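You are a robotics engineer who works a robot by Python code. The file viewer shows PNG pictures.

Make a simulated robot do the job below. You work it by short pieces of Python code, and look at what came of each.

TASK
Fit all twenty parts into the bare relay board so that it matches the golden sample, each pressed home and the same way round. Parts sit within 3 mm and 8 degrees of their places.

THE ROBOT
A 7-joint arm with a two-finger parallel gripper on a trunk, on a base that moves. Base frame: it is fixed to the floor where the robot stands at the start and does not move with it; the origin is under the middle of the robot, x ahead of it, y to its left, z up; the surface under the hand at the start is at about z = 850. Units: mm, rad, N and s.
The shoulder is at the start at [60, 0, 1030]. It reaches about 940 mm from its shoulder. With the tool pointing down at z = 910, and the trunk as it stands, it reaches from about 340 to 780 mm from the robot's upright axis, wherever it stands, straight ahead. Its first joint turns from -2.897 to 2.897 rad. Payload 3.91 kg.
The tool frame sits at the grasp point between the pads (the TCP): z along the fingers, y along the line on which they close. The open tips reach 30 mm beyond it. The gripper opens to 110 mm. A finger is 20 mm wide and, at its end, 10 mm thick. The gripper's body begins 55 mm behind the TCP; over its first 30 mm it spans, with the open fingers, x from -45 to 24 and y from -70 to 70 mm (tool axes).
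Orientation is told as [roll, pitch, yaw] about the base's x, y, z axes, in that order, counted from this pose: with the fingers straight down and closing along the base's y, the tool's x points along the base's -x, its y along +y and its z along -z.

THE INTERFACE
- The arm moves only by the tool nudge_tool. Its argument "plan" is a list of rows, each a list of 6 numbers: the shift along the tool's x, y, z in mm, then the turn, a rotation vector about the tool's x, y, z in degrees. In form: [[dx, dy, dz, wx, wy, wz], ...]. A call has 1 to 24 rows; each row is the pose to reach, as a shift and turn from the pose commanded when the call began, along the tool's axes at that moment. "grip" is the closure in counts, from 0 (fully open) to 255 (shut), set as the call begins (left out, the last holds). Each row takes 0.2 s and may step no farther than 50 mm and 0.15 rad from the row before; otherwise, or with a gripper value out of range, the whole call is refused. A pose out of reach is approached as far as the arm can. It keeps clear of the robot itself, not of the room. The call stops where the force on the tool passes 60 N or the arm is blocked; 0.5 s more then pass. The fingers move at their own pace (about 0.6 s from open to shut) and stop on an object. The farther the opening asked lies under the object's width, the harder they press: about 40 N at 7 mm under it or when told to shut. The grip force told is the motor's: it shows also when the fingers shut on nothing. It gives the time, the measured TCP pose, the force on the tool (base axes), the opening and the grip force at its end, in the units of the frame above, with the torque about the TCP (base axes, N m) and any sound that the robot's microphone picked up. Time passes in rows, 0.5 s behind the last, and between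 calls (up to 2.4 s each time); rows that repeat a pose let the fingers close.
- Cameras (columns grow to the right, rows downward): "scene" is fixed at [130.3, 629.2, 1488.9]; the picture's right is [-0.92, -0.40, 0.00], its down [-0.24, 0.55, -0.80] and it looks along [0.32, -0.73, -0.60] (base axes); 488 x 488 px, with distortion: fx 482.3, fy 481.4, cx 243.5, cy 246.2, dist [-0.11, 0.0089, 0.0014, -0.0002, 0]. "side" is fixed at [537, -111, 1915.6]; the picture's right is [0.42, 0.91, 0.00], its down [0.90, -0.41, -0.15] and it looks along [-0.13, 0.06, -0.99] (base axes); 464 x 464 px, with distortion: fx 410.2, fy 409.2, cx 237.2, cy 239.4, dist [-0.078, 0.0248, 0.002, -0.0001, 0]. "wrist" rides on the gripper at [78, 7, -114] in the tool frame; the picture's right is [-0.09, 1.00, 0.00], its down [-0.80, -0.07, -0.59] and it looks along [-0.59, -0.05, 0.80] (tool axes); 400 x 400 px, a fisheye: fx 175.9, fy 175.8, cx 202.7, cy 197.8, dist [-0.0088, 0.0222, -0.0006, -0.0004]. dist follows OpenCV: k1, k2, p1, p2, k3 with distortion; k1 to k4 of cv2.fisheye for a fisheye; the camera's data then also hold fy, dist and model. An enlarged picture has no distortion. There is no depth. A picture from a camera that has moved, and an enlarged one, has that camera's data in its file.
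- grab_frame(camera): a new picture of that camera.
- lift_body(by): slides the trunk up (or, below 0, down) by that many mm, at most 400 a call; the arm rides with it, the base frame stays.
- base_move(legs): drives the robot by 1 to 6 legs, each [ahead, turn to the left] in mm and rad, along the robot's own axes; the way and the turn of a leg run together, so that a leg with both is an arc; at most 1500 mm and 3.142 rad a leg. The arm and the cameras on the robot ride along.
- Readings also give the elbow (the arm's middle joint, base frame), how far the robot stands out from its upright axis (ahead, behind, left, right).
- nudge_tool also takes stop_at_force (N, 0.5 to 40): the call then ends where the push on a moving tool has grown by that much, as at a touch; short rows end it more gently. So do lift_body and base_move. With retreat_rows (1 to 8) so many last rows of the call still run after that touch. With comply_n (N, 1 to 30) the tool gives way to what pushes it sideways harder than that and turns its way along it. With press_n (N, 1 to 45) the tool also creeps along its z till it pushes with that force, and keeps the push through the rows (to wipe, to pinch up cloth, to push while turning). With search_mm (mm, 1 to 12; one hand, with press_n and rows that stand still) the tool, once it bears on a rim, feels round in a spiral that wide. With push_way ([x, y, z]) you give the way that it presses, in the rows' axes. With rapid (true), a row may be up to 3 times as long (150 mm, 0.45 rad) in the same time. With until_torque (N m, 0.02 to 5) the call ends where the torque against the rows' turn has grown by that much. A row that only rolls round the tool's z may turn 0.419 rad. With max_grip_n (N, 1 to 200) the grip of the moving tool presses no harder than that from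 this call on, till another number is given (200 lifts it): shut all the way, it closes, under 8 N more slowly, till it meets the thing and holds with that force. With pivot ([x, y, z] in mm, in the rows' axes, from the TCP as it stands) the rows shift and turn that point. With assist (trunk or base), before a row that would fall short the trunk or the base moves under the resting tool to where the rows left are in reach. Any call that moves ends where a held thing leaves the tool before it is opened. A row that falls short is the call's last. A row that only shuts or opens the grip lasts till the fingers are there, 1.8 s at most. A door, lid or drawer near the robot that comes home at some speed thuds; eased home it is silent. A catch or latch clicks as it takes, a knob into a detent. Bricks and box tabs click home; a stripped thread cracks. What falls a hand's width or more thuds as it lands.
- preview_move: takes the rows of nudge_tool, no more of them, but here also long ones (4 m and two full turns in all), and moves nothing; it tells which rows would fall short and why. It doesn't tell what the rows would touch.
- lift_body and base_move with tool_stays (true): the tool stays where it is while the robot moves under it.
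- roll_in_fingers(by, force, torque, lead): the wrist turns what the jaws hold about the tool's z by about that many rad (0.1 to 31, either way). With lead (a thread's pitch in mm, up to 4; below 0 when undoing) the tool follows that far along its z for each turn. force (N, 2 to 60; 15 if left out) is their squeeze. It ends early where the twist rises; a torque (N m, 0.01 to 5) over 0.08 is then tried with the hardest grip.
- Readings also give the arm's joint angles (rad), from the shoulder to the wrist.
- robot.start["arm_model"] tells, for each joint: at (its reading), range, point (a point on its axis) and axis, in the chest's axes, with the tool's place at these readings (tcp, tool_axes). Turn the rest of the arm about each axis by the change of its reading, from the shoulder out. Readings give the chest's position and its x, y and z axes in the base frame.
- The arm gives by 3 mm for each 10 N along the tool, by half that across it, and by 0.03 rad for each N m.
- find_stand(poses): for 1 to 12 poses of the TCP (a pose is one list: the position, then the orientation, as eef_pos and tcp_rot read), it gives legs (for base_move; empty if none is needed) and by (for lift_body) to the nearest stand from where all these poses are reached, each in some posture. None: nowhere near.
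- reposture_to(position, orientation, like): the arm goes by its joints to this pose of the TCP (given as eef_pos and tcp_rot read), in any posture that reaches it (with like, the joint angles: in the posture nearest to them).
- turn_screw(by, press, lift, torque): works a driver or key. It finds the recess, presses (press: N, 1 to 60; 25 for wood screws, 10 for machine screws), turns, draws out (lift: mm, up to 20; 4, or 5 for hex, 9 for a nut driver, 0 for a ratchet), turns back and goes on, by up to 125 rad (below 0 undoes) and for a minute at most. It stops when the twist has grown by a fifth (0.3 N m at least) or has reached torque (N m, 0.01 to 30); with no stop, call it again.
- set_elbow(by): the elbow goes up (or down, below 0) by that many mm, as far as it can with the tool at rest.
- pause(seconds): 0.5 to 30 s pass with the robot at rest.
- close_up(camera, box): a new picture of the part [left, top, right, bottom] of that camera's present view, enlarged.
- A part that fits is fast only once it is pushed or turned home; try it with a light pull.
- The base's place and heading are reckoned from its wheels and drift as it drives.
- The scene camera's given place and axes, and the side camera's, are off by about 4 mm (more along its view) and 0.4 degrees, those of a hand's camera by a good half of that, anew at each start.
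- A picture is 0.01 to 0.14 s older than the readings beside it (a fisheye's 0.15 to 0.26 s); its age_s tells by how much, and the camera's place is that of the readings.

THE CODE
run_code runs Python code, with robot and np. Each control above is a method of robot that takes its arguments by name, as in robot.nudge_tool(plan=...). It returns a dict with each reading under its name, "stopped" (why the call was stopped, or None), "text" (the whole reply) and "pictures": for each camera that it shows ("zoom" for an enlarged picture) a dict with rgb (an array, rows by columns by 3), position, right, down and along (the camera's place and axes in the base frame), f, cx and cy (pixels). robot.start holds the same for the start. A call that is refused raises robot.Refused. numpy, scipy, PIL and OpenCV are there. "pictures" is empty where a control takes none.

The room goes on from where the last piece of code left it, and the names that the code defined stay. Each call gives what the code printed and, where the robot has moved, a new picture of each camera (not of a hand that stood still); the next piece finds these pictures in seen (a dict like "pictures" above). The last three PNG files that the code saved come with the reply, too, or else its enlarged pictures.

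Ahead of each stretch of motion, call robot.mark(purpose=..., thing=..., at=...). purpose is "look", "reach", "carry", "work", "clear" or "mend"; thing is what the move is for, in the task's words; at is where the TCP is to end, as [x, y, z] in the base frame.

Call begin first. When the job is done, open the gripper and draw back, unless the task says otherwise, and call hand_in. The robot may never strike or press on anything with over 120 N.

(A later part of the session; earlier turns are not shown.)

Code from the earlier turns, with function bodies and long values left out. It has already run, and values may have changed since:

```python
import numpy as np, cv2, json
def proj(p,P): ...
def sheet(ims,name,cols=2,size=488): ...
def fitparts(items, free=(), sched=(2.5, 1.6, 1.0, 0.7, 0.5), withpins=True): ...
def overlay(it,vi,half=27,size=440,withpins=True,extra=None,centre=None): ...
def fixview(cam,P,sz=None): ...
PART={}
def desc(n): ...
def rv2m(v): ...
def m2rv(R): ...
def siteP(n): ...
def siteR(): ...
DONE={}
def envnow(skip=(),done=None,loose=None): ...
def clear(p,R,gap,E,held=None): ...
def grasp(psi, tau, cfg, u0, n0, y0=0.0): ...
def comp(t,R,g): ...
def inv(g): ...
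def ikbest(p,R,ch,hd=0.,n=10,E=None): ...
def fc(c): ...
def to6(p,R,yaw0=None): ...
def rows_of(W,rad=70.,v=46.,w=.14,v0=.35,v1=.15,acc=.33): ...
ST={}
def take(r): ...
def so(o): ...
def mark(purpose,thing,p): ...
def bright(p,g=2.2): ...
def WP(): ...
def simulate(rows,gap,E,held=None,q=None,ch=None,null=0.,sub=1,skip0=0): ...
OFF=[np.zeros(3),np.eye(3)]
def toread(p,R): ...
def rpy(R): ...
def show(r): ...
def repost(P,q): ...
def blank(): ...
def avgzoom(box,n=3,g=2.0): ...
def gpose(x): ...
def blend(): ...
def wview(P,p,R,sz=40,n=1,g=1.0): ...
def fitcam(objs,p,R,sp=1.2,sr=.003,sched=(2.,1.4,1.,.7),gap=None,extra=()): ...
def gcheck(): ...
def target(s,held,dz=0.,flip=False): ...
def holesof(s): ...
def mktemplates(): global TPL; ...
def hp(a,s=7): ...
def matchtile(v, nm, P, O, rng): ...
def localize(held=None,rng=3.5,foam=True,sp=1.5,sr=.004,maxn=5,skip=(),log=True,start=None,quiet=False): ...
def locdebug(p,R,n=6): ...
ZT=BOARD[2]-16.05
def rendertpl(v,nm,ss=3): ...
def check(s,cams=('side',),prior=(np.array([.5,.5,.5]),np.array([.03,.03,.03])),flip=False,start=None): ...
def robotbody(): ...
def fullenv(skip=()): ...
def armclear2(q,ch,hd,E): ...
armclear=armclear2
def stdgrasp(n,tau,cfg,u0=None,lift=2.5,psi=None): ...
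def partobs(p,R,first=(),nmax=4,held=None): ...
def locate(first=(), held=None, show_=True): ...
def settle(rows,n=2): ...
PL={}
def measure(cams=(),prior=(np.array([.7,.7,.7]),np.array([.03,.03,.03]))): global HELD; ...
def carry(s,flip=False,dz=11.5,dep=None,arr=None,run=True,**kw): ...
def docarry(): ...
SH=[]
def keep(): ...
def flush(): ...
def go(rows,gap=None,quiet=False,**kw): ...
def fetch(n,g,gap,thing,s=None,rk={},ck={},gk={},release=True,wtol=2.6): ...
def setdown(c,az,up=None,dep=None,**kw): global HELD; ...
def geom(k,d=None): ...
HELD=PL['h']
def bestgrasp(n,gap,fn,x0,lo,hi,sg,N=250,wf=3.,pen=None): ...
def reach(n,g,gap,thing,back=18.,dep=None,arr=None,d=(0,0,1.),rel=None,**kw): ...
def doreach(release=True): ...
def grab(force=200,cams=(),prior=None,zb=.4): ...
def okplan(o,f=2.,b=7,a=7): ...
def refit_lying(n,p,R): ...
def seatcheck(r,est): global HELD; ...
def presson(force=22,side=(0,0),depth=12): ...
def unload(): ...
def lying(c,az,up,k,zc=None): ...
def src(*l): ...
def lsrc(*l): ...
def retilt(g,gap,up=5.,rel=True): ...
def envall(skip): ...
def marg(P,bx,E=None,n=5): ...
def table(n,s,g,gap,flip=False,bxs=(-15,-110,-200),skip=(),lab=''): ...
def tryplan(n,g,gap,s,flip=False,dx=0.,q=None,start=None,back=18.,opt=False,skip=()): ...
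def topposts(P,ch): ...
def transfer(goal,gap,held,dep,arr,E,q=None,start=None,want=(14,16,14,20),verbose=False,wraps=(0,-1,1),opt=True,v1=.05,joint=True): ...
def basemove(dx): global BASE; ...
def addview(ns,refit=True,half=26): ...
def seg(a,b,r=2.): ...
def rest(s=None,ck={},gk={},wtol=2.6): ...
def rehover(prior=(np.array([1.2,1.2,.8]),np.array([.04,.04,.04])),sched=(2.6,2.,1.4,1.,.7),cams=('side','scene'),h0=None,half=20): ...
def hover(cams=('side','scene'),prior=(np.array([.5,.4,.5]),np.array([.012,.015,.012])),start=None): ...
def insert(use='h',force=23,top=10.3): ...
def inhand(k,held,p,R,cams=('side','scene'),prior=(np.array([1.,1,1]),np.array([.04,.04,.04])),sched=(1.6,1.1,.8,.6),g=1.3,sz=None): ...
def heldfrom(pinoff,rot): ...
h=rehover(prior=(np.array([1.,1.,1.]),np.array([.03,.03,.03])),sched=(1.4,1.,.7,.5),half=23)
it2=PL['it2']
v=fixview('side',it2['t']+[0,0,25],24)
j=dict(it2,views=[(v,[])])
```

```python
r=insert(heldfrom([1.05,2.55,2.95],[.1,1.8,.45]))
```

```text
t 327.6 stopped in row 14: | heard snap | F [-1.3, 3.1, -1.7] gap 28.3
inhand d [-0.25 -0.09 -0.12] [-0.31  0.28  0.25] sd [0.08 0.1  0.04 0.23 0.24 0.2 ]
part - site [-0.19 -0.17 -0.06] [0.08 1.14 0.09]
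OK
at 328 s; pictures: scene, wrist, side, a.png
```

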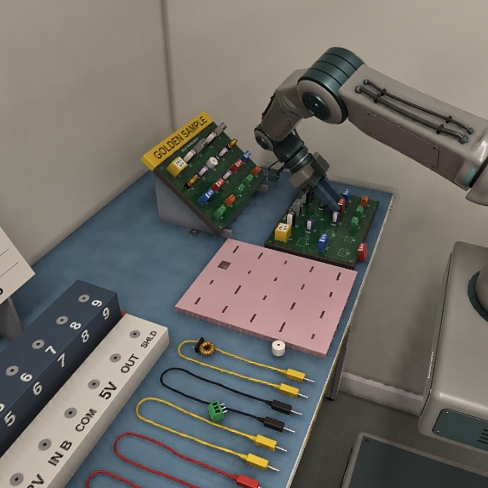

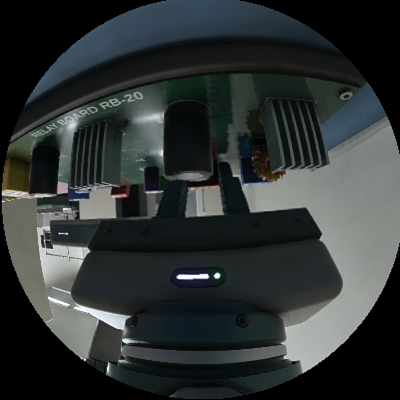

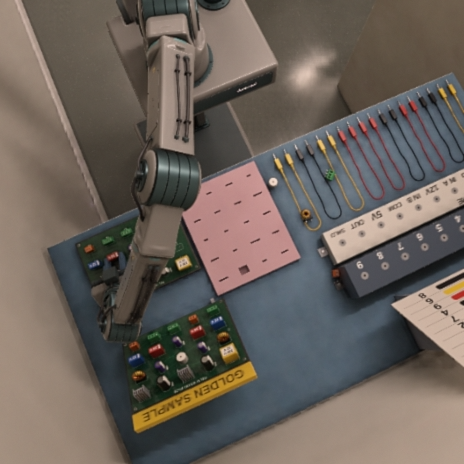

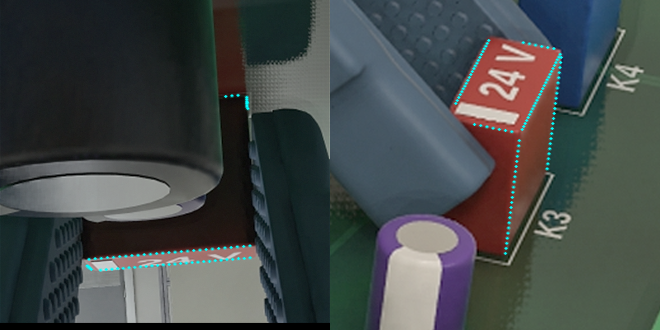

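```python
n='X3_b';it=PART[n];c=it['t']+it['R']@[0,0,9.];old=desc(n)
j=dict(k='X3',t=it['t'].copy(),R=it['R'].copy(),views=[(fixview('side',c,40),[]),(fixview('scene',c,50),[])],prior=(it['t'].copy(),it['R'].copy(),np.ones(3),np.array([.05]*3)));fitparts([j],sched=(2.,1.4,1.,.7));print((j['t']-it['t']).round(2),np.degrees(m2rv(j['R']@it['R'].T)).round(1))
ims=[overlay(j,i,26,400) for i in range(2)]
En=envnow();E=fullenv([n])
def marg(P,bx,E=None,n=5):
    old=ST['ch'];ch=np.array([bx,old[1],old[2]]);ST['ch']=ch
    try:
        rb={'robot':robotbody()};r=ikbest(*P,ch,n=n,E=E);c=min(clear(*P,38,rb)[1][0],99)
    finally: ST['ch']=old
    return (f"{r[0][0]:.2f}" if r else '--')+(f'!{c:.0f}' if c<25 else '')
for tau in(44,48,52):
    for lift in(3,5,7):
        g=stdgrasp(n,tau,'F',lift=lift);GP=comp(it['t'],it['R'],g);H=target('X1',('X3',)+inv(g),0)
        print(tau,lift,'pick',fc(clear(*GP,32,E)),'closed',fc(clear(*GP,24,E)[:1]),marg(GP,-112),'| home',fc(clear(*H,33,En)),[marg(H,b) for b in(-200,-240,-270)])
n='KR_b';it=PART[n];c=it['t']+it['R']@[0,0,9.];print(desc(n),it['R'].round(2))
ims+=[overlay(dict(it,views=[(fixview('scene',c,50),[])]),0,34,400)]
sheet(ims,'a.png',3,400)
```

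```text
[-0.03 -0.15 -0.1 ] [-0.1 -0.3 -0.3]
44 3 pick -1.1:leads 13.9:white closed 0.4:leads 0.16 | home 2.7:board 53.5:KR_b ['0.14', '0.23', '0.30']
44 5 pick -0.4:leads 15.0:white closed 1.1:leads 0.16 | home 2.7:board 55.0:KR_b ['0.13', '0.22', '0.30']
44 7 pick 1.4:leads 16.2:white closed 2.6:leads 0.16 | home 2.7:board 56.3:KR_b ['0.13', '0.22', '0.29']
48 3 pick -1.2:leads 20.2:white closed 0.9:leads 0.26 | home 2.7:board 52.1:KR_b ['0.13', '0.21', '0.29']
48 5 pick -0.8:leads 21.3:white closed 1.5:leads 0.26 | home 2.7:board 53.5:KR_b ['0.12', '0.21', '0.28']
48 7 pick 1.1:leads 22.4:white closed 2.8:leads 0.26 | home 2.7:board 54.9:KR_b ['0.12', '0.21', '0.28']
52 3 pick -1.0:leads 26.2:white closed 0.9:leads 0.36 | home 2.7:board 50.5:KR_b ['0.12', '0.21', '0.28']
52 5 pick -0.9:leads 27.2:white closed 1.9:leads 0.36 | home 2.7:board 52.0:KR_b ['0.12', '0.20', '0.27']
52 7 pick 1.0:leads 28.2:white closed 3.0:leads 0.35 | home 2.7:board 53.6:KR_b ['0.11', '0.20', '0.27']
KR_b: t=[ 214.9 -211.   855.9] az=-8.3 el=73.5 up=171.6 sd=[0.08 0.21 0.15 0.42 0.28 0.27] [[ 0.96  0.    0.28]
 [ 0.01  1.   -0.04]
 [-0.28  0.04  0.96]]
at 328 s; pictures: a.png
```

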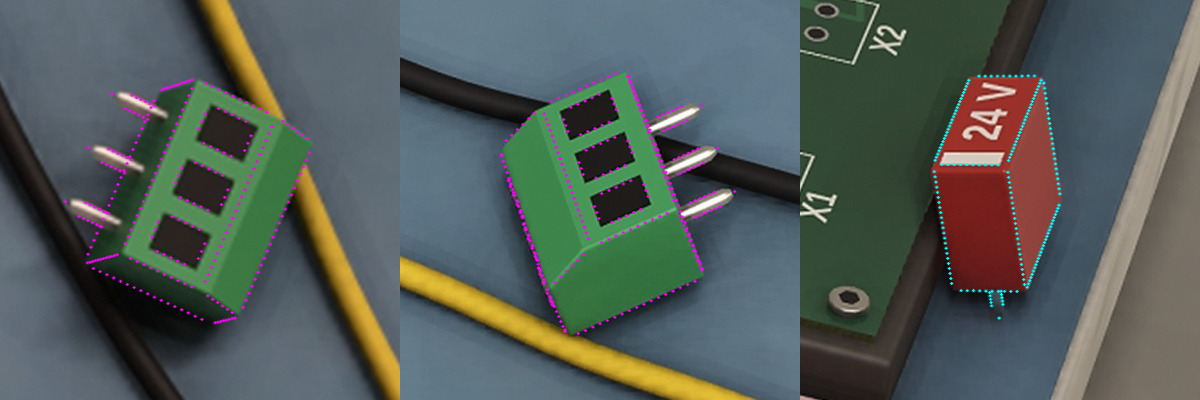

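```python
n='X3_b';it=PART[n];E=fullenv([n])
for tau in(46,50):
  for psi in(172,175,178):
    for lift in(3,4,5):
        g=stdgrasp(n,tau,'F',lift=lift,psi=psi);GP=comp(it['t'],it['R'],g)
        print(tau,psi,lift,'pick',fc(clear(*GP,32,E)),'closed',[round(clear(*GP,w,E)[0][0],1) for w in(29,26,24)])
bxs=(-200,-230,-260)
n='KR_b';it=PART[n];E=fullenv([n]);En=envnow()
for psi,tau in((0,0),(0,16),(0,30),(180,15)):
    g=grasp(psi,tau,'F',12,0);GP=comp(it['t'],it['R'],g);H=target('K2',('K',)+inv(g),0);print(n,psi,tau,fc(clear(*GP,38,{k:v for k,v in E.items() if k!='robot'})),[marg(GP,b) for b in bxs],'|',fc(clear(*H,37,envall(['K2']))),[marg(H,b) for b in bxs])
n='X2_b';it=PART[n];E=fullenv([n]);print(it['R'].round(2))
for tau in(25,32,38,45):
  for cfg in'FB':
    g=grasp(180,tau,cfg,2.7+10*np.sin(np.radians(tau)),0);GP=comp(it['t'],it['R'],g);H=target('X2',('X2',)+inv(g),0);print(n,cfg,tau,fc(clear(*GP,25,E)),[marg(GP,b) for b in bxs],'|',fc(clear(*H,26,envall(['X2']))),[marg(H,b) for b in bxs])
n='L_b';it=PART[n];g=stdgrasp(n,42,'F',lift=5);GP=comp(it['t'],it['R'],g);H=target('L1',('L',)+inv(g),0,True);print(n,[marg(GP,b) for b in bxs],[marg(H,b) for b in bxs])
blank()
```

```text
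46 172 3 pick 0.9:leads 21.7:leads closed [0.9, 1.2, 1.1]
46 172 4 pick 1.9:leads 22.7:leads closed [1.9, 2.2, 2.0]
46 172 5 pick 2.8:leads 23.7:leads closed [2.9, 3.1, 3.0]
46 175 3 pick -0.3:leads 21.3:leads closed [-0.3, 0.4, 1.1]
46 175 4 pick 0.6:leads 22.3:leads closed [0.7, 1.2, 1.8]
46 175 5 pick 1.5:leads 23.2:leads closed [1.6, 2.1, 2.6]
46 178 3 pick -1.4:leads 19.4:white closed [-1.3, -0.1, 0.7]
46 178 4 pick -0.7:leads 20.0:white closed [-0.5, 0.4, 1.1]
46 178 5 pick 0.2:leads 20.7:white closed [0.4, 1.1, 1.7]
50 172 3 pick 0.7:leads 28.0:leads closed [0.9, 1.0, 1.0]
50 172 4 pick 1.6:leads 28.9:leads closed [1.8, 1.9, 2.0]
50 172 5 pick 2.6:leads 29.9:leads closed [2.8, 2.8, 2.9]
50 175 3 pick -0.7:leads 27.2:leads closed [-0.2, 0.8, 1.5]
50 175 4 pick 0.3:leads 28.2:leads closed [0.7, 1.4, 2.1]
50 175 5 pick 1.3:leads 29.2:leads closed [1.6, 2.2, 2.8]
50 178 3 pick -2.0:leads 25.6:white closed [-0.8, 0.4, 1.2]
50 178 4 pick -1.0:leads 26.2:white closed [-0.3, 0.8, 1.5]
50 178 5 pick -0.0:leads 26.8:white closed [0.5, 1.4, 2.1]
KR_b 0 0 -2.1:board 58.7:X3 ['0.66', '0.75', '0.73'] | 9.0:K1 60.0:None ['0.75', '0.85', '0.86']
KR_b 0 16 -1.8:board 38.0:K1 ['0.69', '0.65', '0.61'] | 9.0:K1 57.8:L1 ['0.72', '0.72', '0.68']
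KR_b 0 30 -2.3:board 4.2:C1 ['0.61', '0.56', '0.47'] | 7.0:board 44.5:C1 ['0.60', '0.55', '0.49']
KR_b 180 15 0.4:board 60.0:None ['0.47', '0.56', '0.65'] | 9.0:K1 60.0:None ['0.57', '0.66', '0.75']
[[ 0.37 -0.93 -0.01]
 [ 0.93  0.37  0.02]
 [-0.01 -0.02  1.  ]]
X2_b F 25 -2.7:dark 24.9:dark ['0.80', '0.62', '--'] | 2.7:board 60.0:None ['0.35', '0.43', '0.51']
X2_b B 25 -2.7:dark 24.9:dark ['0.80', '0.62', '--'] | 2.7:board 60.0:None ['0.36', '0.43', '0.51']
X2_b F 32 -2.4:dark 31.3:dark ['0.80', '0.69', '--'] | 2.7:board 60.0:None ['0.30', '0.38', '0.45']
X2_b B 32 -2.4:dark 32.9:dark ['0.82', '0.70', '--'] | 2.7:board 60.0:None ['0.30', '0.38', '0.45']
X2_b F 38 -1.8:dark 36.6:dark ['0.79', '0.69', '0.36'] | 2.7:board 60.0:None ['0.27', '0.34', '0.41']
X2_b B 38 -1.8:dark 40.1:dark ['0.81', '0.71', '0.36'] | 2.7:board 60.0:None ['0.27', '0.34', '0.41']
X2_b F 45 -1.1:dark 41.8:foam ['0.75', '0.68', '0.47'] | 2.7:board 60.0:None ['0.24', '0.31', '0.38']
X2_b B 45 -1.1:dark 43.4:foam ['0.79', '0.70', '0.47'] | 2.7:board 60.0:None ['0.24', '0.31', '0.38']
L_b ['0.51', '0.59', '0.68'] ['0.36', '0.44', '0.53']
at 328 s; pictures: none, as the robot has not moved
```

```python
SH.clear();PL['s']=None
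g=stdgrasp('X3_b',48,'F',lift=3.8,psi=173)
o=reach('X3_b',g,33,'green terminal for X1',back=19)
if okplan(o): r=doreach(True);print(ST['true'][0]-PL['rows'][-1][0])
```

```text
plan wrap=1 cost=12.2 n=33 err=0.3 mar=0.18(6, 30) dq=0.12 f=4.1:K3@0 b=27.9:U1@0 a=67.4:goldparts@0 q=[-0.38  1.35  0.53  1.06 -0.49  1.81  0.16]
at grasp 1.2:leads 25.8:leads 58.7:dark
t=335.7 d=[-0.1 -2.   1.9] F=[-0.2, -0.8, 0.2] gap=37.8 gf=0.0 q=[-0.38  1.34  0.52  1.07 -0.48  1.81  0.15]  
loc n=0+47 med=0.21 -guess=[-0.5  0.6 -0. ] [ 0.06  0.03 -0.1 ] -cmd=[ 0.81 -1.56  1.22] [-0.01  0.34 -0.08] sd=[0.17 0.14 0.18]
X3_b moved [-0.04  0.06  0.  ] [0.3 0.2 0. ]
true-cmd [ 0.81 -1.56  1.22] [-0.01  0.34 -0.08]
[ 0.812 -1.565  1.218]
at 336 s; pictures: scene, wrist, side, a.png
```

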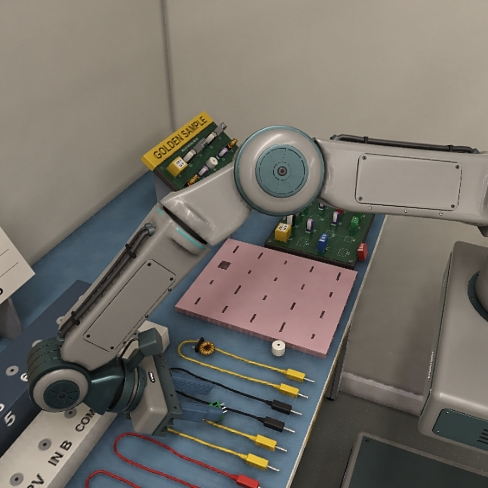

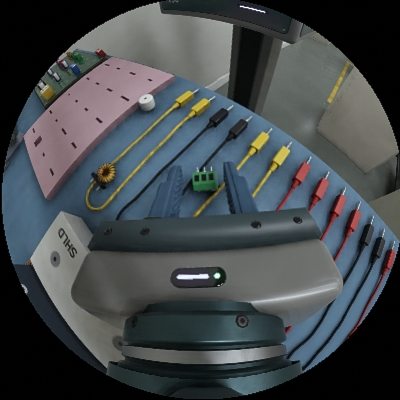

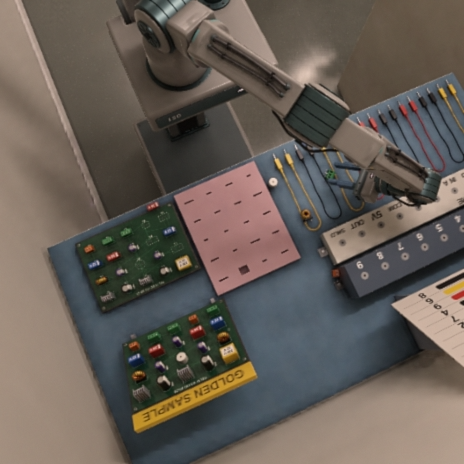

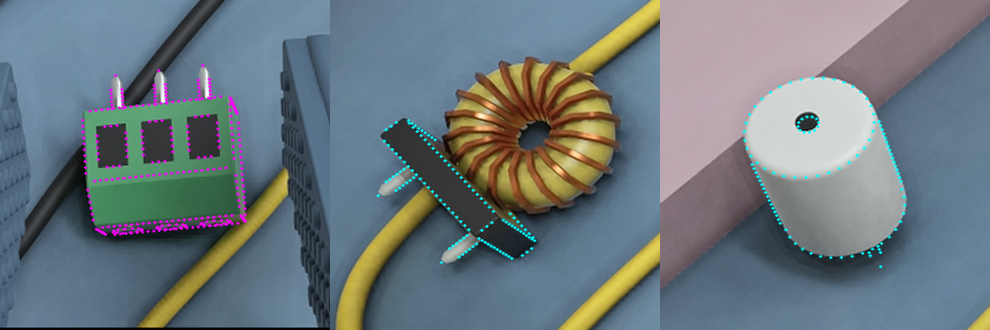

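```python
it=PART['B'];p,R=ST['true'];v=wview(it['t']+[0,0,-2],p,R,28,4,2.0);d=v['position']-it['t'];print(d.round(0),np.degrees(np.arctan2(d[1],d[0])),np.degrees(np.arctan2(d[2],np.hypot(d[0],d[1]))))
im=v['rgb'].copy();im2=im.copy()
for a in range(0,360,15):
    P=np.array([it['t'][0]+6*np.cos(np.radians(a)),it['t'][1]+6*np.sin(np.radians(a)),ZT]);u=proj(v,P)[0];cv2.circle(im2,(int(u[0]),int(u[1])),1,(255,0,0),-1)
    if a%45==0: cv2.putText(im2,str(a),(int(u[0]),int(u[1])),0,.35,(255,255,0),1)
s2=fixview('scene',it['t'],24);s3=bright(s2,1.8);s4=s3.copy()
for a in range(0,360,15):
    P=np.array([it['t'][0]+6*np.cos(np.radians(a)),it['t'][1]+6*np.sin(np.radians(a)),ZT]);u=proj(s2,P)[0];cv2.circle(s4,(int(u[0]),int(u[1])),1,(255,0,0),-1)
    if a%45==0: cv2.putText(s4,str(a),(int(u[0]),int(u[1])),0,.35,(255,255,0),1)
sheet([im,im2,s3,s4],'a.png',2,520)
```

```text
[ 96. 201. 178.] 64.43913938000765 38.67898206963021
at 336 s; pictures: a.png
```

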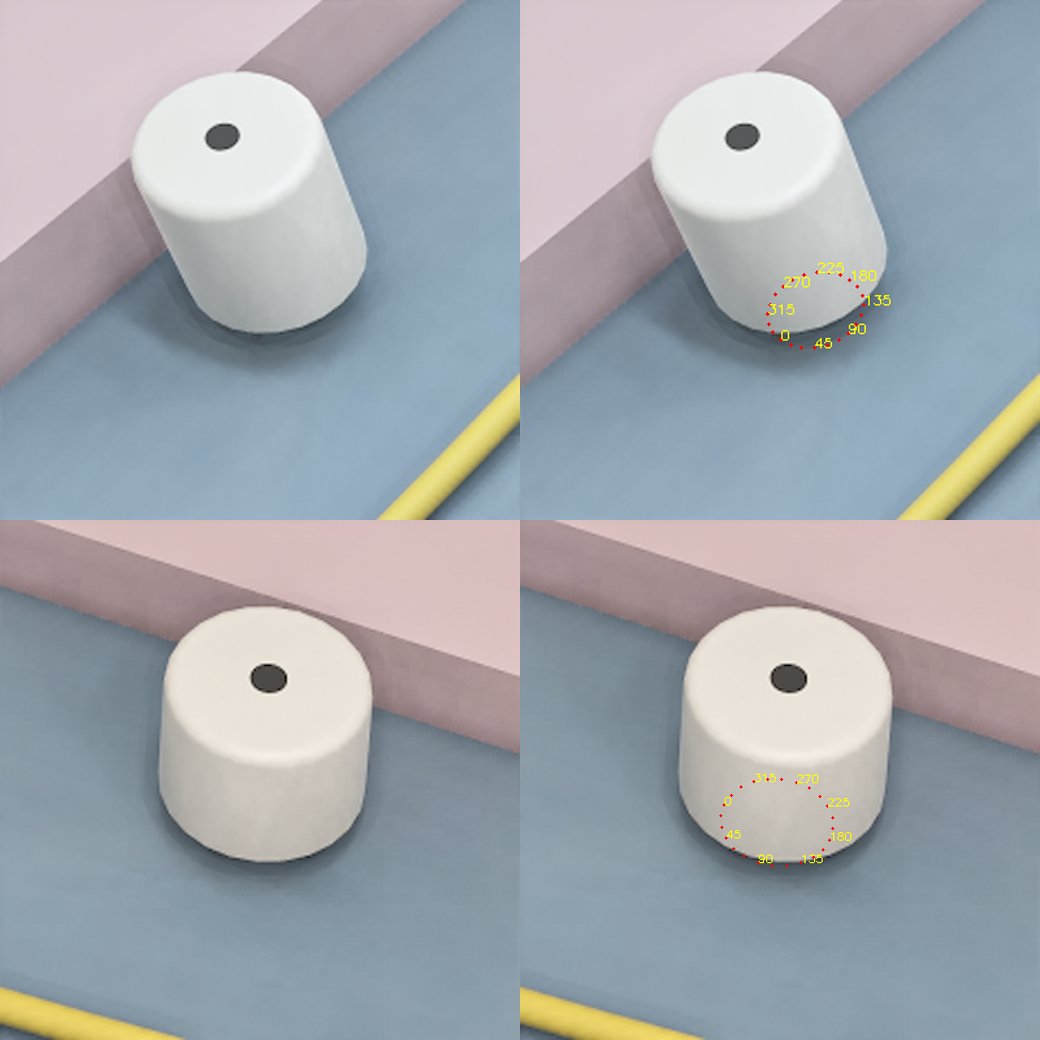

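```python
SH.clear()
j=grab(cams=('side','scene'),zb=0,prior=(np.array([1.5,1,1]),np.array([.1,.1,.15])))
if j is not None:
    # the flat ends square up with the pads: refit from that start
    k='X3';p,R=ST['cmd'];y=HELD[2][:,1];ty=np.array([0,np.sign(y[1]),0]);Rh=rv2m(np.cross(y,ty))@HELD[2];c=HELD[1]+HELD[2]@[0,0,10];c[1]=0;h0=(k,c-Rh@[0,0,10],Rh)
    HELD,j=inhand(k,h0,p,R,prior=(np.array([1.5,.7,1]),np.array([.02,.08,.02])),sched=(2.6,2.,1.4,1.,.7));print(HELD[2][:,1].round(3),(HELD[1]+HELD[2]@[0,0,10]).round(1))
    sheet([overlay(j,i,26,380) for i in range(3)],'a.png',3,380)
```

```text
t=337.8 d=[-0.7  1.1  2.4] F=[0.2, -0.5, 0.0] gap=23.6 gf=39.6 q=[-0.39  1.38  0.51  1.04 -0.49  1.79  0.14]  
inhand d [-0.05  0.61 -0.93] [ 0.33 -2.07 -7.15] sd [0.05 0.03 0.04 0.2  0.32 0.35]
inhand d [-0.14  0.55 -0.39] [ 1.28  0.55 -1.2 ] sd [0.06 0.03 0.03 0.16 0.26 0.34]
[-0.031  1.    -0.   ] [-0.9  0.3 33.2]
at 338 s; pictures: scene, wrist, side, a.png
```

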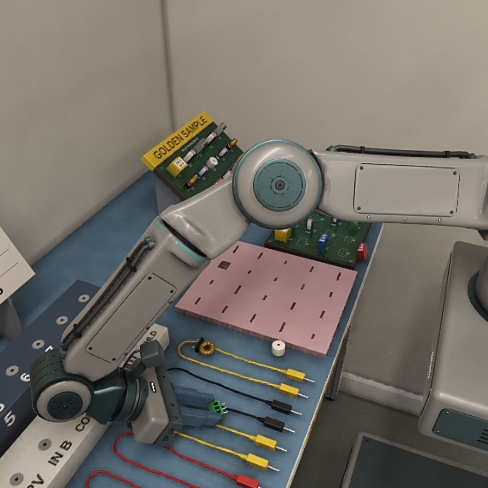

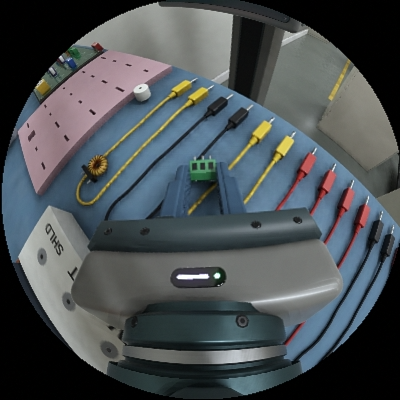

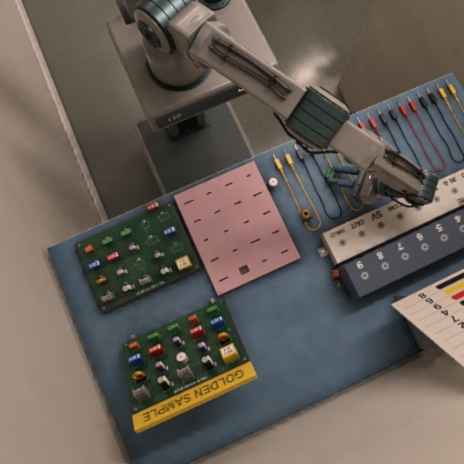

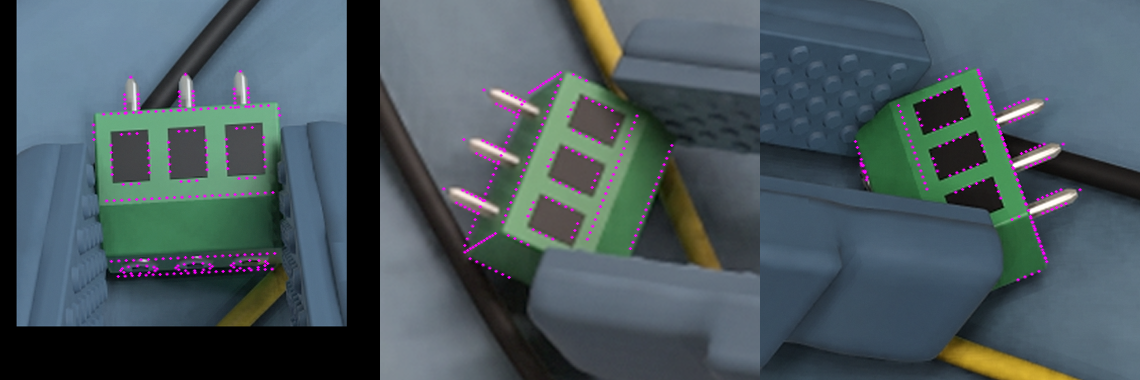

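```python
p,R=ST['cmd'];w0=to6(p,R);rows=rows_of([w0,w0+[-3,-3,50,0,0,0]],10,v0=.2,v1=.3)
o=simulate(rows,24,fullenv(),HELD);print(so(o));q=o['q'];E=fullenv();E.pop('robot')
print([(fc(clear(rows[-1][0]+[dx,0,0],R,24,E,HELD)),fc([armclear(q,ST['ch']+[dx,0,0],0,E)])) for dx in(0,-50,-110)])
mark('carry',PL['thing'],target('X1',HELD,0)[0])
if o['err']<1 and o['mar']>.05:
    r=go(rows)
    if not r['stopped']:
        r=basemove(-108)
        st=blend();print(st[0].round(1),ST['cmd'][0].round(1));pt,Rt=localize(HELD,rng=8,sp=5,start=st)
blank()
```

```text
n=3 err=0.2 mar=0.19(6, 2) dq=0.05 f=13.3:leads@0 b=37.7:leads@0 h=10.9:leads@0 a=67.5:dark@0 q=[-0.36  1.27  0.53  1.13 -0.46  1.82  0.16]
[('51.1:leads 60.0:None 48.9:leads', '98.3:dark'), ('42.2:leads 60.0:None 38.9:leads', '123.1:white'), ('41.1:leads 60.0:None 38.6:leads', '144.8:white')]
t=338.8 d=[-1.5 -0.3  1.9] F=[-0.3, -1.3, -0.6] gap=23.6 gf=39.6 q=[-0.37  1.26  0.52  1.14 -0.46  1.81  0.16]  
340.2 None [-220.1, -0.5, -0.001] chest [-108.7    0.2    1. ] tcp [-108.2   -0.6    1.6] [-0.4, -0.2, -0.4]
[243.7 268.7 932.9] [242.8 268.7 932. ]
loc n=0+64 med=0.12 -guess=[ 0.9 -0.5 -1. ] [-0.08  0.07 -0.04] -cmd=[3.19 0.23 0.15] [-0.17 -0.19 -0.05] sd=[0.16 0.14 0.22]
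at 340 s; pictures: scene, wrist, side
```

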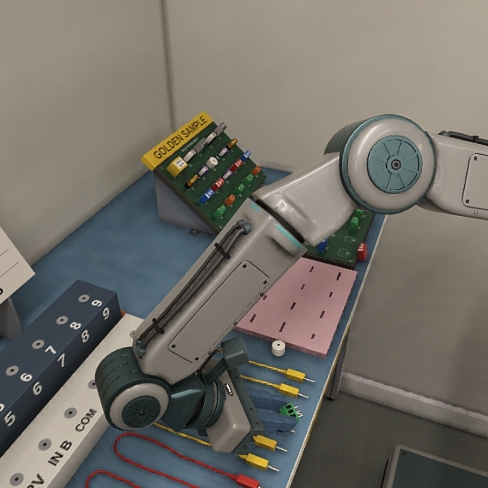

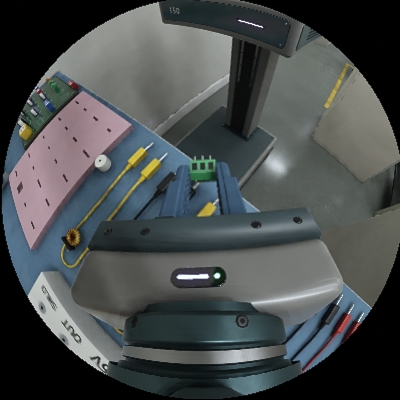

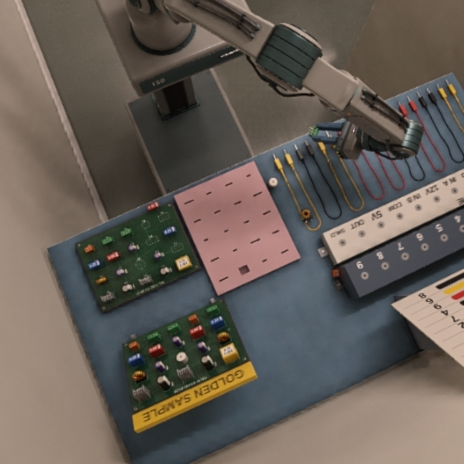

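```python
OFF[0]=OFF[0]+[1.,-.5,0];ST['cmd']=((st[0]+pt)/2,Rt);SH.clear()
r=carry('X1',dep=[(0,0,5)]);keep();flush()
```

```text
plan wrap=J cost=13.9 n=22 err=0.1 mar=0.14(4, 19) dq=0.25 f=15.3:board@21 h=4.0:board@21 q=[ 1.13  0.9   0.47  2.41 -0.41 -0.68 -0.56]
at home 3.7:board 53.7:KR_b 150.0:None
t=345.7 d=[-0.5 -1.6  3.3] F=[0.3, 0.7, -0.3] gap=23.8 gf=40.1 q=[ 1.15  0.89  0.49  2.4  -0.41 -0.66 -0.56]  
loc n=18+43 med=0.10 -guess=[-1.6  1.3  1.1] [-0.05 -0.    0.01] -cmd=[-0.03 -0.52  2.19] [ 0.3   0.16 -0.18] sd=[0.1  0.06 0.05]
inhand d [ 0.29 -0.07 -0.45] [-0.34 -0.57  0.59] sd [0.37 0.05 0.11 0.24 0.45 0.45]
inhand d [ 1.17  0.01 -0.49] [-0.14 -0.28  0.63] sd [0.06 0.04 0.03 0.17 0.22 0.22]
wrist pins - site [ 0.21 -0.51  6.18] [-0.05 -0.41  0.42]
all pins - site [ 1.42 -0.51  5.7 ] [-0.19 -0.69  1.05]
at 346 s; pictures: scene, wrist, side, a.png
```

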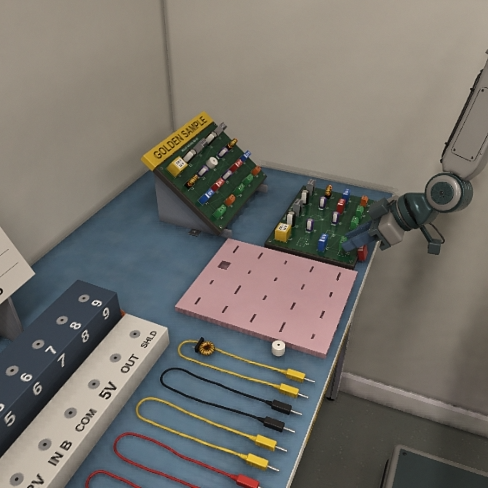

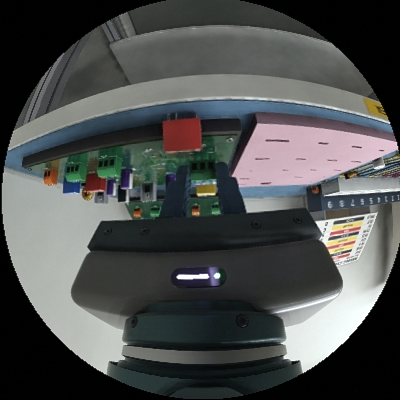

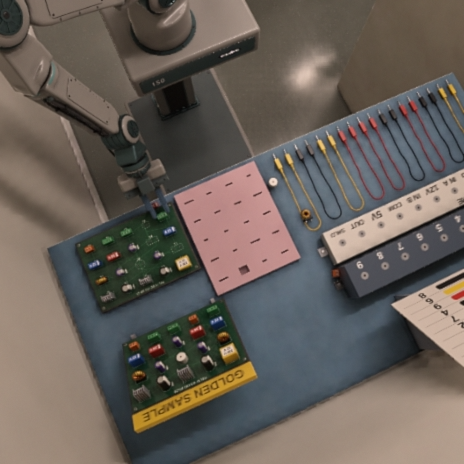

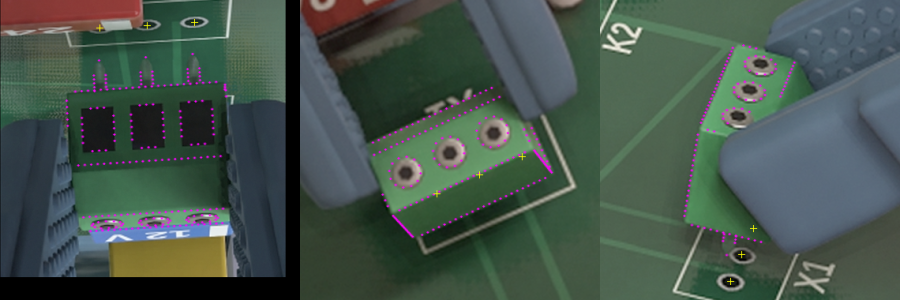

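```python
Hh=target('X1',PL['h'],-1);c=clear(*Hh,34,{'KR_b':envnow()['KR_b']});print(fc(c))
if c[0][0]>3: r=insert()
```

```text
7.2:KR_b 55.0:KR_b
t 348.9 stopped in row 13: | heard snap | F [0.0, -0.5, -2.7] gap 23.6
inhand d [-0.68 -0.06  0.22] [-0.36  1.21 -0.44] sd [0.12 0.06 0.04 0.25 0.37 0.32]
part - site [-0.19 -0.02  0.17] [-0.47  0.81 -0.27]
OK
at 349 s; pictures: scene, wrist, side, a.png
```

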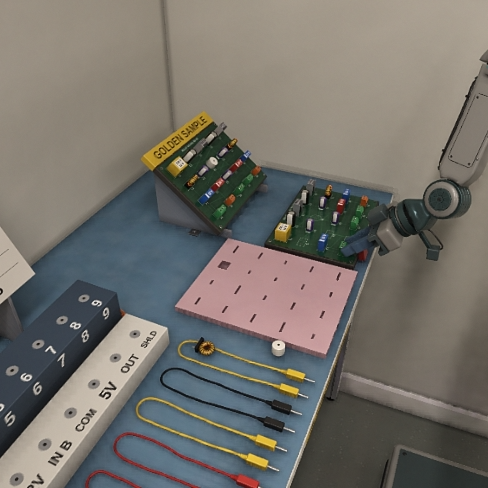

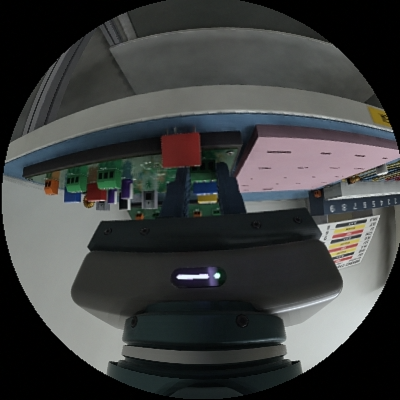

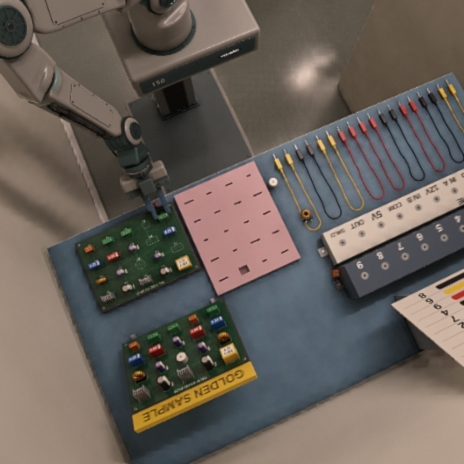

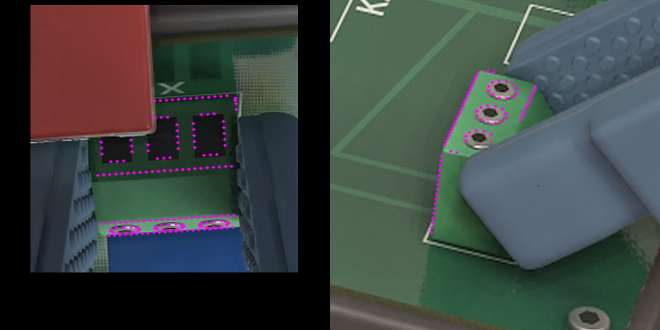

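```python
n='KR_b';it=PART[n];E=fullenv([n]);En=envnow()
for tau in(18,25,32):
  for u0 in(11,13):
    for n0 in(0,2):
        g=grasp(180,tau,'F',u0,n0);GP=comp(it['t'],it['R'],g);H=target('K2',('K',)+inv(g),0);print(tau,u0,n0,fc(clear(*GP,38,E)),'|',fc(clear(*H,38,En)))
g=grasp(180,27,'F',12.5,1.5);tryplan(n,g,38,'K2',back=24)
blank()
```

```text
18 11 0 0.0:board 60.0:None | 7.9:board 60.0:None
18 11 2 0.6:board 60.0:None | 7.9:board 60.0:None
18 13 0 1.8:board 60.0:None | 8.5:K1 60.0:None
18 13 2 2.5:board 60.0:None | 8.5:K1 60.0:None
25 11 0 1.1:board 60.0:None | 6.8:board 59.2:X1
25 11 2 1.8:board 60.0:None | 6.8:board 59.4:X1
25 13 0 2.7:board 60.0:None | 8.5:K1 60.0:None
25 13 2 3.7:board 60.0:None | 8.5:K1 60.0:None
32 11 0 1.8:board 60.0:None | 5.7:board 53.1:X1
32 11 2 3.0:board 60.0:None | 5.7:board 53.6:X1
32 13 0 3.5:board 60.0:None | 7.7:board 55.0:X1
32 13 2 4.6:board 60.0:None | 7.7:board 55.5:X1
plan wrap=0 cost=12.5 n=12 err=0.2 mar=0.14(4, 1) dq=0.25 f=6.3:X1@0 q=[ 0.84  0.68  0.3   2.19 -0.27  0.17 -0.34]
plan wrap=0 cost=1.4 n=8 err=0.2 mar=0.37(4, 1) dq=0.07 f=12.7:board@0 h=4.0:board@0 q=[ 0.94  0.8   0.4   2.07 -0.28 -0.06 -0.42]
   home mar 0.5 0.0
at 349 s; pictures: none, as the robot has not moved
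```

```python
SH.clear();PL['s']=None
fetch('KR_b',g,38,'red relay for K2',s='K2',rk=dict(back=24,dep=[(0,0,32)],arr=[(0,0,14)]),gk=dict(cams=('scene',),zb=0),ck=dict(dep=[(-2,0,55)],arr=[(0,0,35)]))
```

```text
plan wrap=0 cost=4.6 n=12 err=0.2 mar=0.15(4, 1) dq=0.26 f=6.4:X1@0 q=[ 0.83  0.67  0.29  2.19 -0.24  0.17 -0.38]
at grasp 3.4:board 60.0:None 150.0:None
t=352.4 d=[-0.4  0.6  2.3] F=[0.0, 1.3, 0.7] gap=38.6 gf=0.0 q=[ 0.85  0.67  0.3   2.2  -0.26  0.17 -0.36]  
loc n=5+26 med=0.15 -guess=[-0.9  1.   0.6] [-0.03  0.03  0.05] -cmd=[0.44 1.87 2.54] [-0.08 -0.23  0.02] sd=[0.1  0.08 0.1 ]
KR_b moved [0.14 0.38 0.46] [-2.2 -0.6  0.5]
true-cmd [0.44 1.87 2.54] [-0.08 -0.23  0.02]
t=354.3 d=[-1.1 -3.   0.4] F=[-1.0, -0.1, 0.8] gap=27.7 gf=39.8 q=[ 0.75  0.72  0.21  2.2  -0.28  0.08 -0.34]  
inhand d [-0.67  0.2   0.97] [0.97 1.85 0.81] sd [0.09 0.08 0.09 0.39 0.23 0.39]
plan wrap=0 cost=1.4 n=8 err=0.1 mar=0.35(4, 1) dq=0.09 f=13.1:K1@7 h=4.0:board@7 q=[ 0.93  0.8   0.38  2.1  -0.28 -0.13 -0.42]
at home 6.2:board 55.4:X1 150.0:None
t=356.6 d=[ 0.8 -2.6 -0.8] F=[-0.5, 0.9, 0.2] gap=27.7 gf=39.9 q=[ 0.94  0.8   0.39  2.09 -0.29 -0.11 -0.42]  
loc n=14+30 med=0.09 -guess=[-1.9  1.3 -0.8] [-0.06  0.04 -0.1 ] -cmd=[-0.47 -2.28  0.16] [-0.04  0.34  0.22] sd=[0.06 0.03 0.06]
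inhand d [-0.35 -0.02  0.1 ] [-0.22 -1.88  0.22] sd [0.31 0.1  0.23 0.41 0.34 0.54]
inhand d [ 2.01 -0.   -1.34] [-0.65  0.73 -0.06] sd [0.06 0.07 0.06 0.24 0.19 0.24]
wrist pins - site [-0.86 -2.3   4.68] [-0.26 -1.55  0.44]
all pins - site [ 1.1  -2.38  3.39] [-0.91 -0.82  0.37]
at 357 s; pictures: scene, wrist, side, a.png
```

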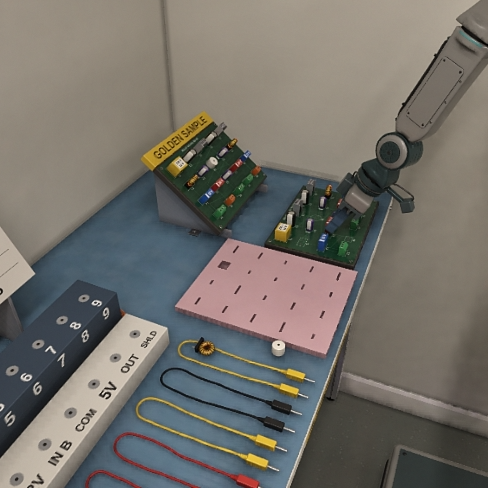

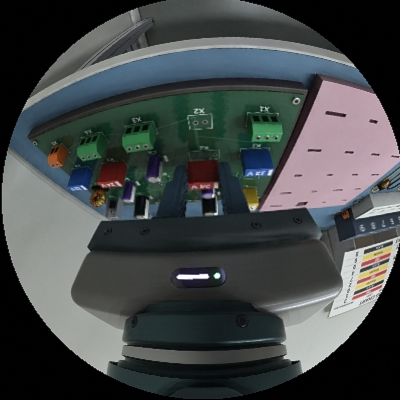

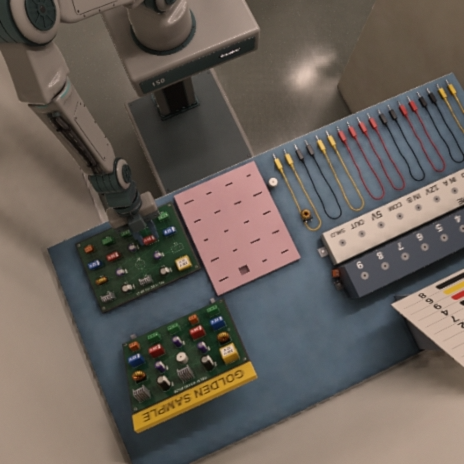

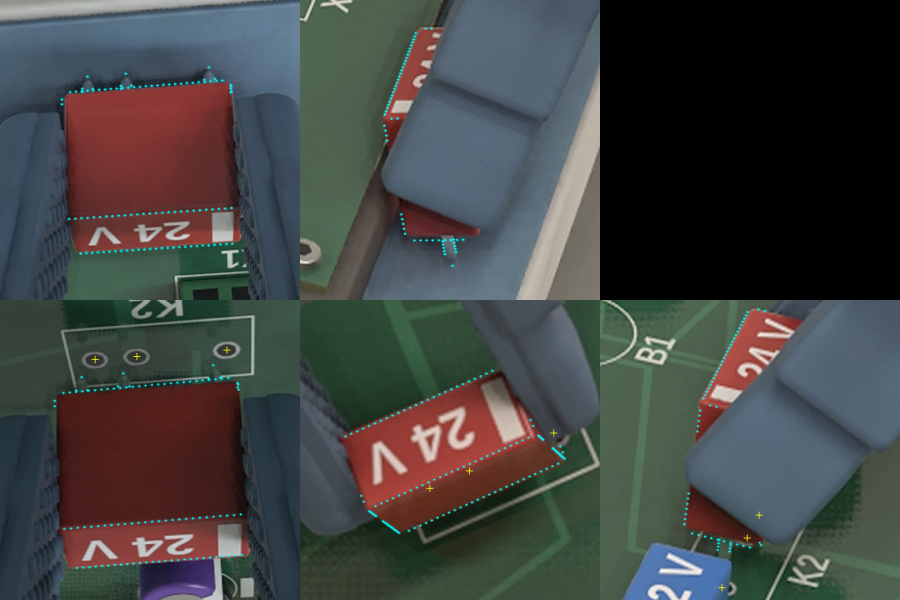

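```python
r=insert()
if 'K2' in DONE:
    n='L_b';it=PART[n];E=fullenv([n]);print(desc(n))
    for psi in(0,-4,-7,-10):
        for lift in(3,4.5,6):
            g=stdgrasp(n,42,'F',lift=lift,psi=psi);GP=comp(it['t'],it['R'],g)
            print(psi,lift,'pick',fc(clear(*GP,33,E)),'closed',[fc(clear(*GP,w,E)[:1]) for w in(30,26)])
```

```text
t 359.3 stopped in row 11: | heard None | F [-1.2, -2.0, -5.8] gap 27.7
inhand d [0.84 0.19 0.01] [ 0.59 -2.04 -0.58] sd [0.13 0.1  0.07 0.34 0.28 0.37]
part - site [1.01 0.21 3.32] [ 0.72 -2.34  0.14]
NOT SEATED
at 359 s; pictures: scene, wrist, side, a.png
```

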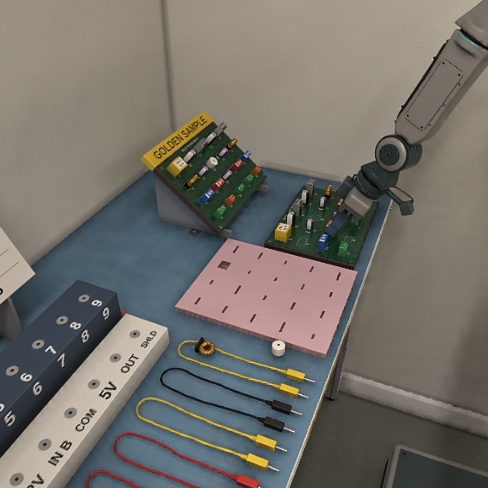

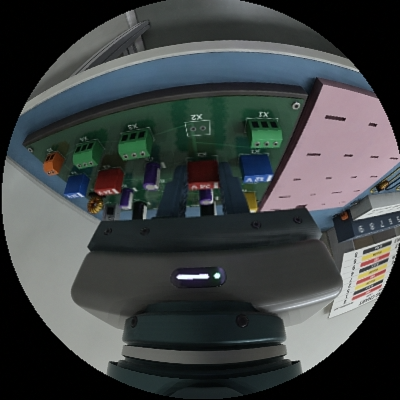

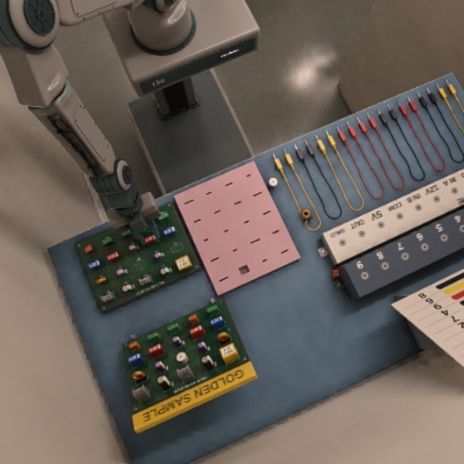

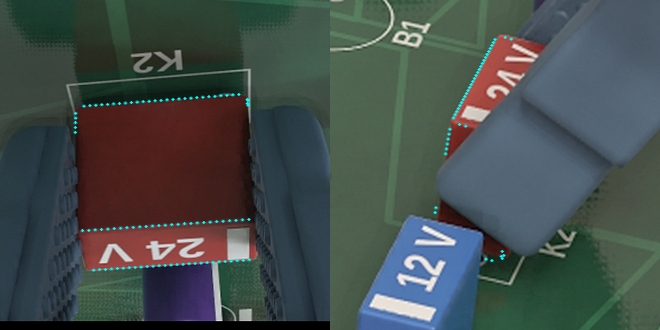

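```python
r=robot.pause(seconds=.6);take(r);print(r['force'],r['wrist_torque'],ST['meas'][0])
pt,Rt=localize(HELD,rng=5,sp=4,start=(ST['true'][0]+[0,0,1],ST['true'][1]));PL['true']=(pt,Rt);print(pt.round(2))
t,Rp=comp(pt,Rt,HELD[1:]);print('HELD: base-site',(t-siteP('K2')).round(2),np.degrees(m2rv(Rp@siteR().T)).round(2))
h=rehover(prior=(np.array([1.,1.,1.]),np.array([.04,.04,.04])),sched=(2.6,2.,1.4,1.,.7),h0=HELD,half=22);print((PL['it2']['t']-siteP('K2')).round(2))
```

```text
[-2.3, -0.8, -0.2] [-0.09, 0.16, 0.07] [ 286.6 -247.5  912.1]
loc n=14+28 med=0.09 -guess=[-2.9  0.1 -2.9] [0.02 0.39 0.12] -cmd=[0.43 0.09 1.43] [-0.16  0.24  0.49] sd=[0.06 0.03 0.06]
[ 286.18 -248.25  909.43]
HELD: base-site [0.27 0.12 4.57] [-0.16  0.24  0.49]
inhand d [-0.03  0.17  0.54] [-0.9  -1.94 -1.38] sd [0.07 0.07 0.06 0.27 0.22 0.29]
pins - site [ 0.45  0.16 -1.89] [-1.06 -1.71 -0.88]
[0.25 0.29 5.11]
at 360 s; pictures: scene, wrist, side, a.png
```

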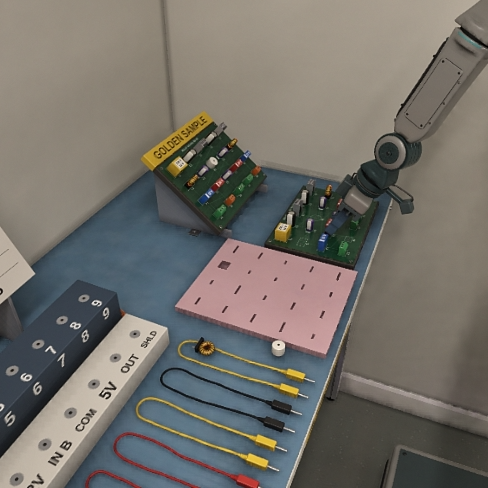

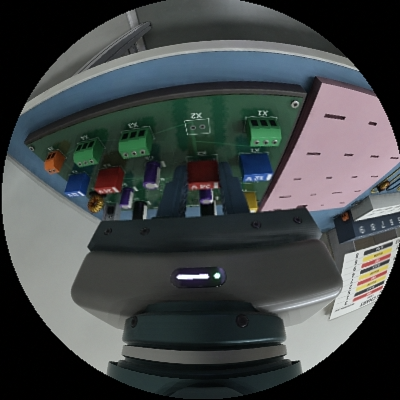

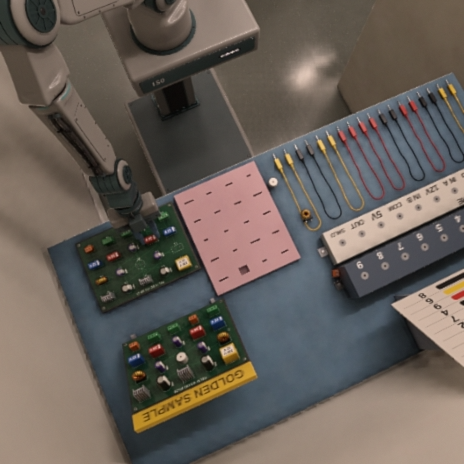

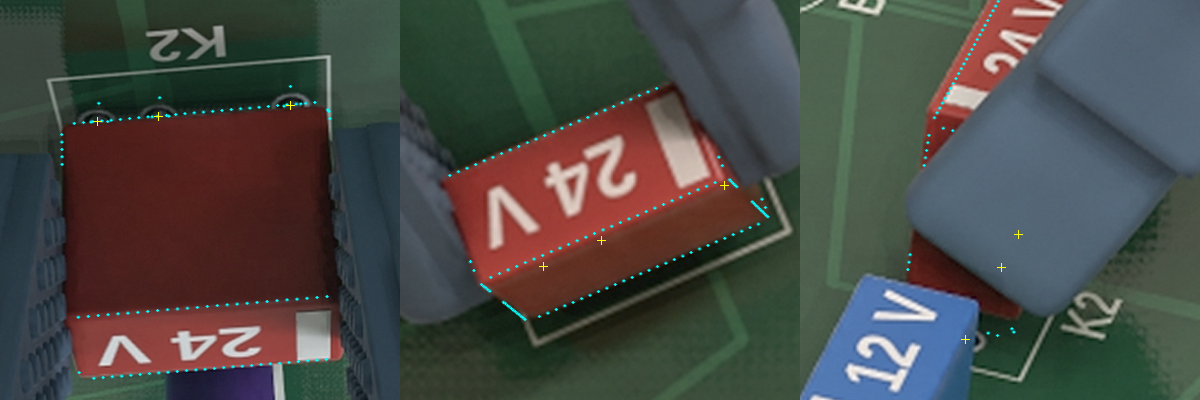

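```python
it2=PL['it2']
j=dict(k='K',t=it2['t']+[0,0,1.5],R=it2['R'].copy(),views=it2['views'][1:],prior=(it2['t']+[0,0,1.5],it2['R'].copy(),np.array([2.,2,2]),np.array([.04]*3)));fitparts([j],sched=(2.,1.4,1.,.7))
print('fixed',(j['t']-siteP('K2')).round(2),np.degrees(m2rv(j['R']@siteR().T)).round(2),j['sd'].round(2))
hw,jw=inhand('K',HELD,pt,Rt,cams=(),prior=(np.array([.4,.4,.4]),np.array([.02,.03,.02])));print('wrist',(jw['t']-siteP('K2')).round(2),np.degrees(m2rv(jw['R']@siteR().T)).round(2))
sheet([overlay(j,0,22,400),overlay(j,1,22,400),overlay(jw,0,22,400)],'a.png',3,400)
```

```text
fixed [0.52 0.81 6.94] [-0.24 -1.   -0.55] [0.08 0.13 0.12 0.38 0.24 0.26]
inhand d [0.57 0.07 0.44] [ 0.26 -2.96 -0.87] sd [0.26 0.15 0.21 0.64 0.3  0.85]
wrist [0.85 0.2  5.01] [ 0.11 -2.72 -0.38]
at 360 s; pictures: a.png
```

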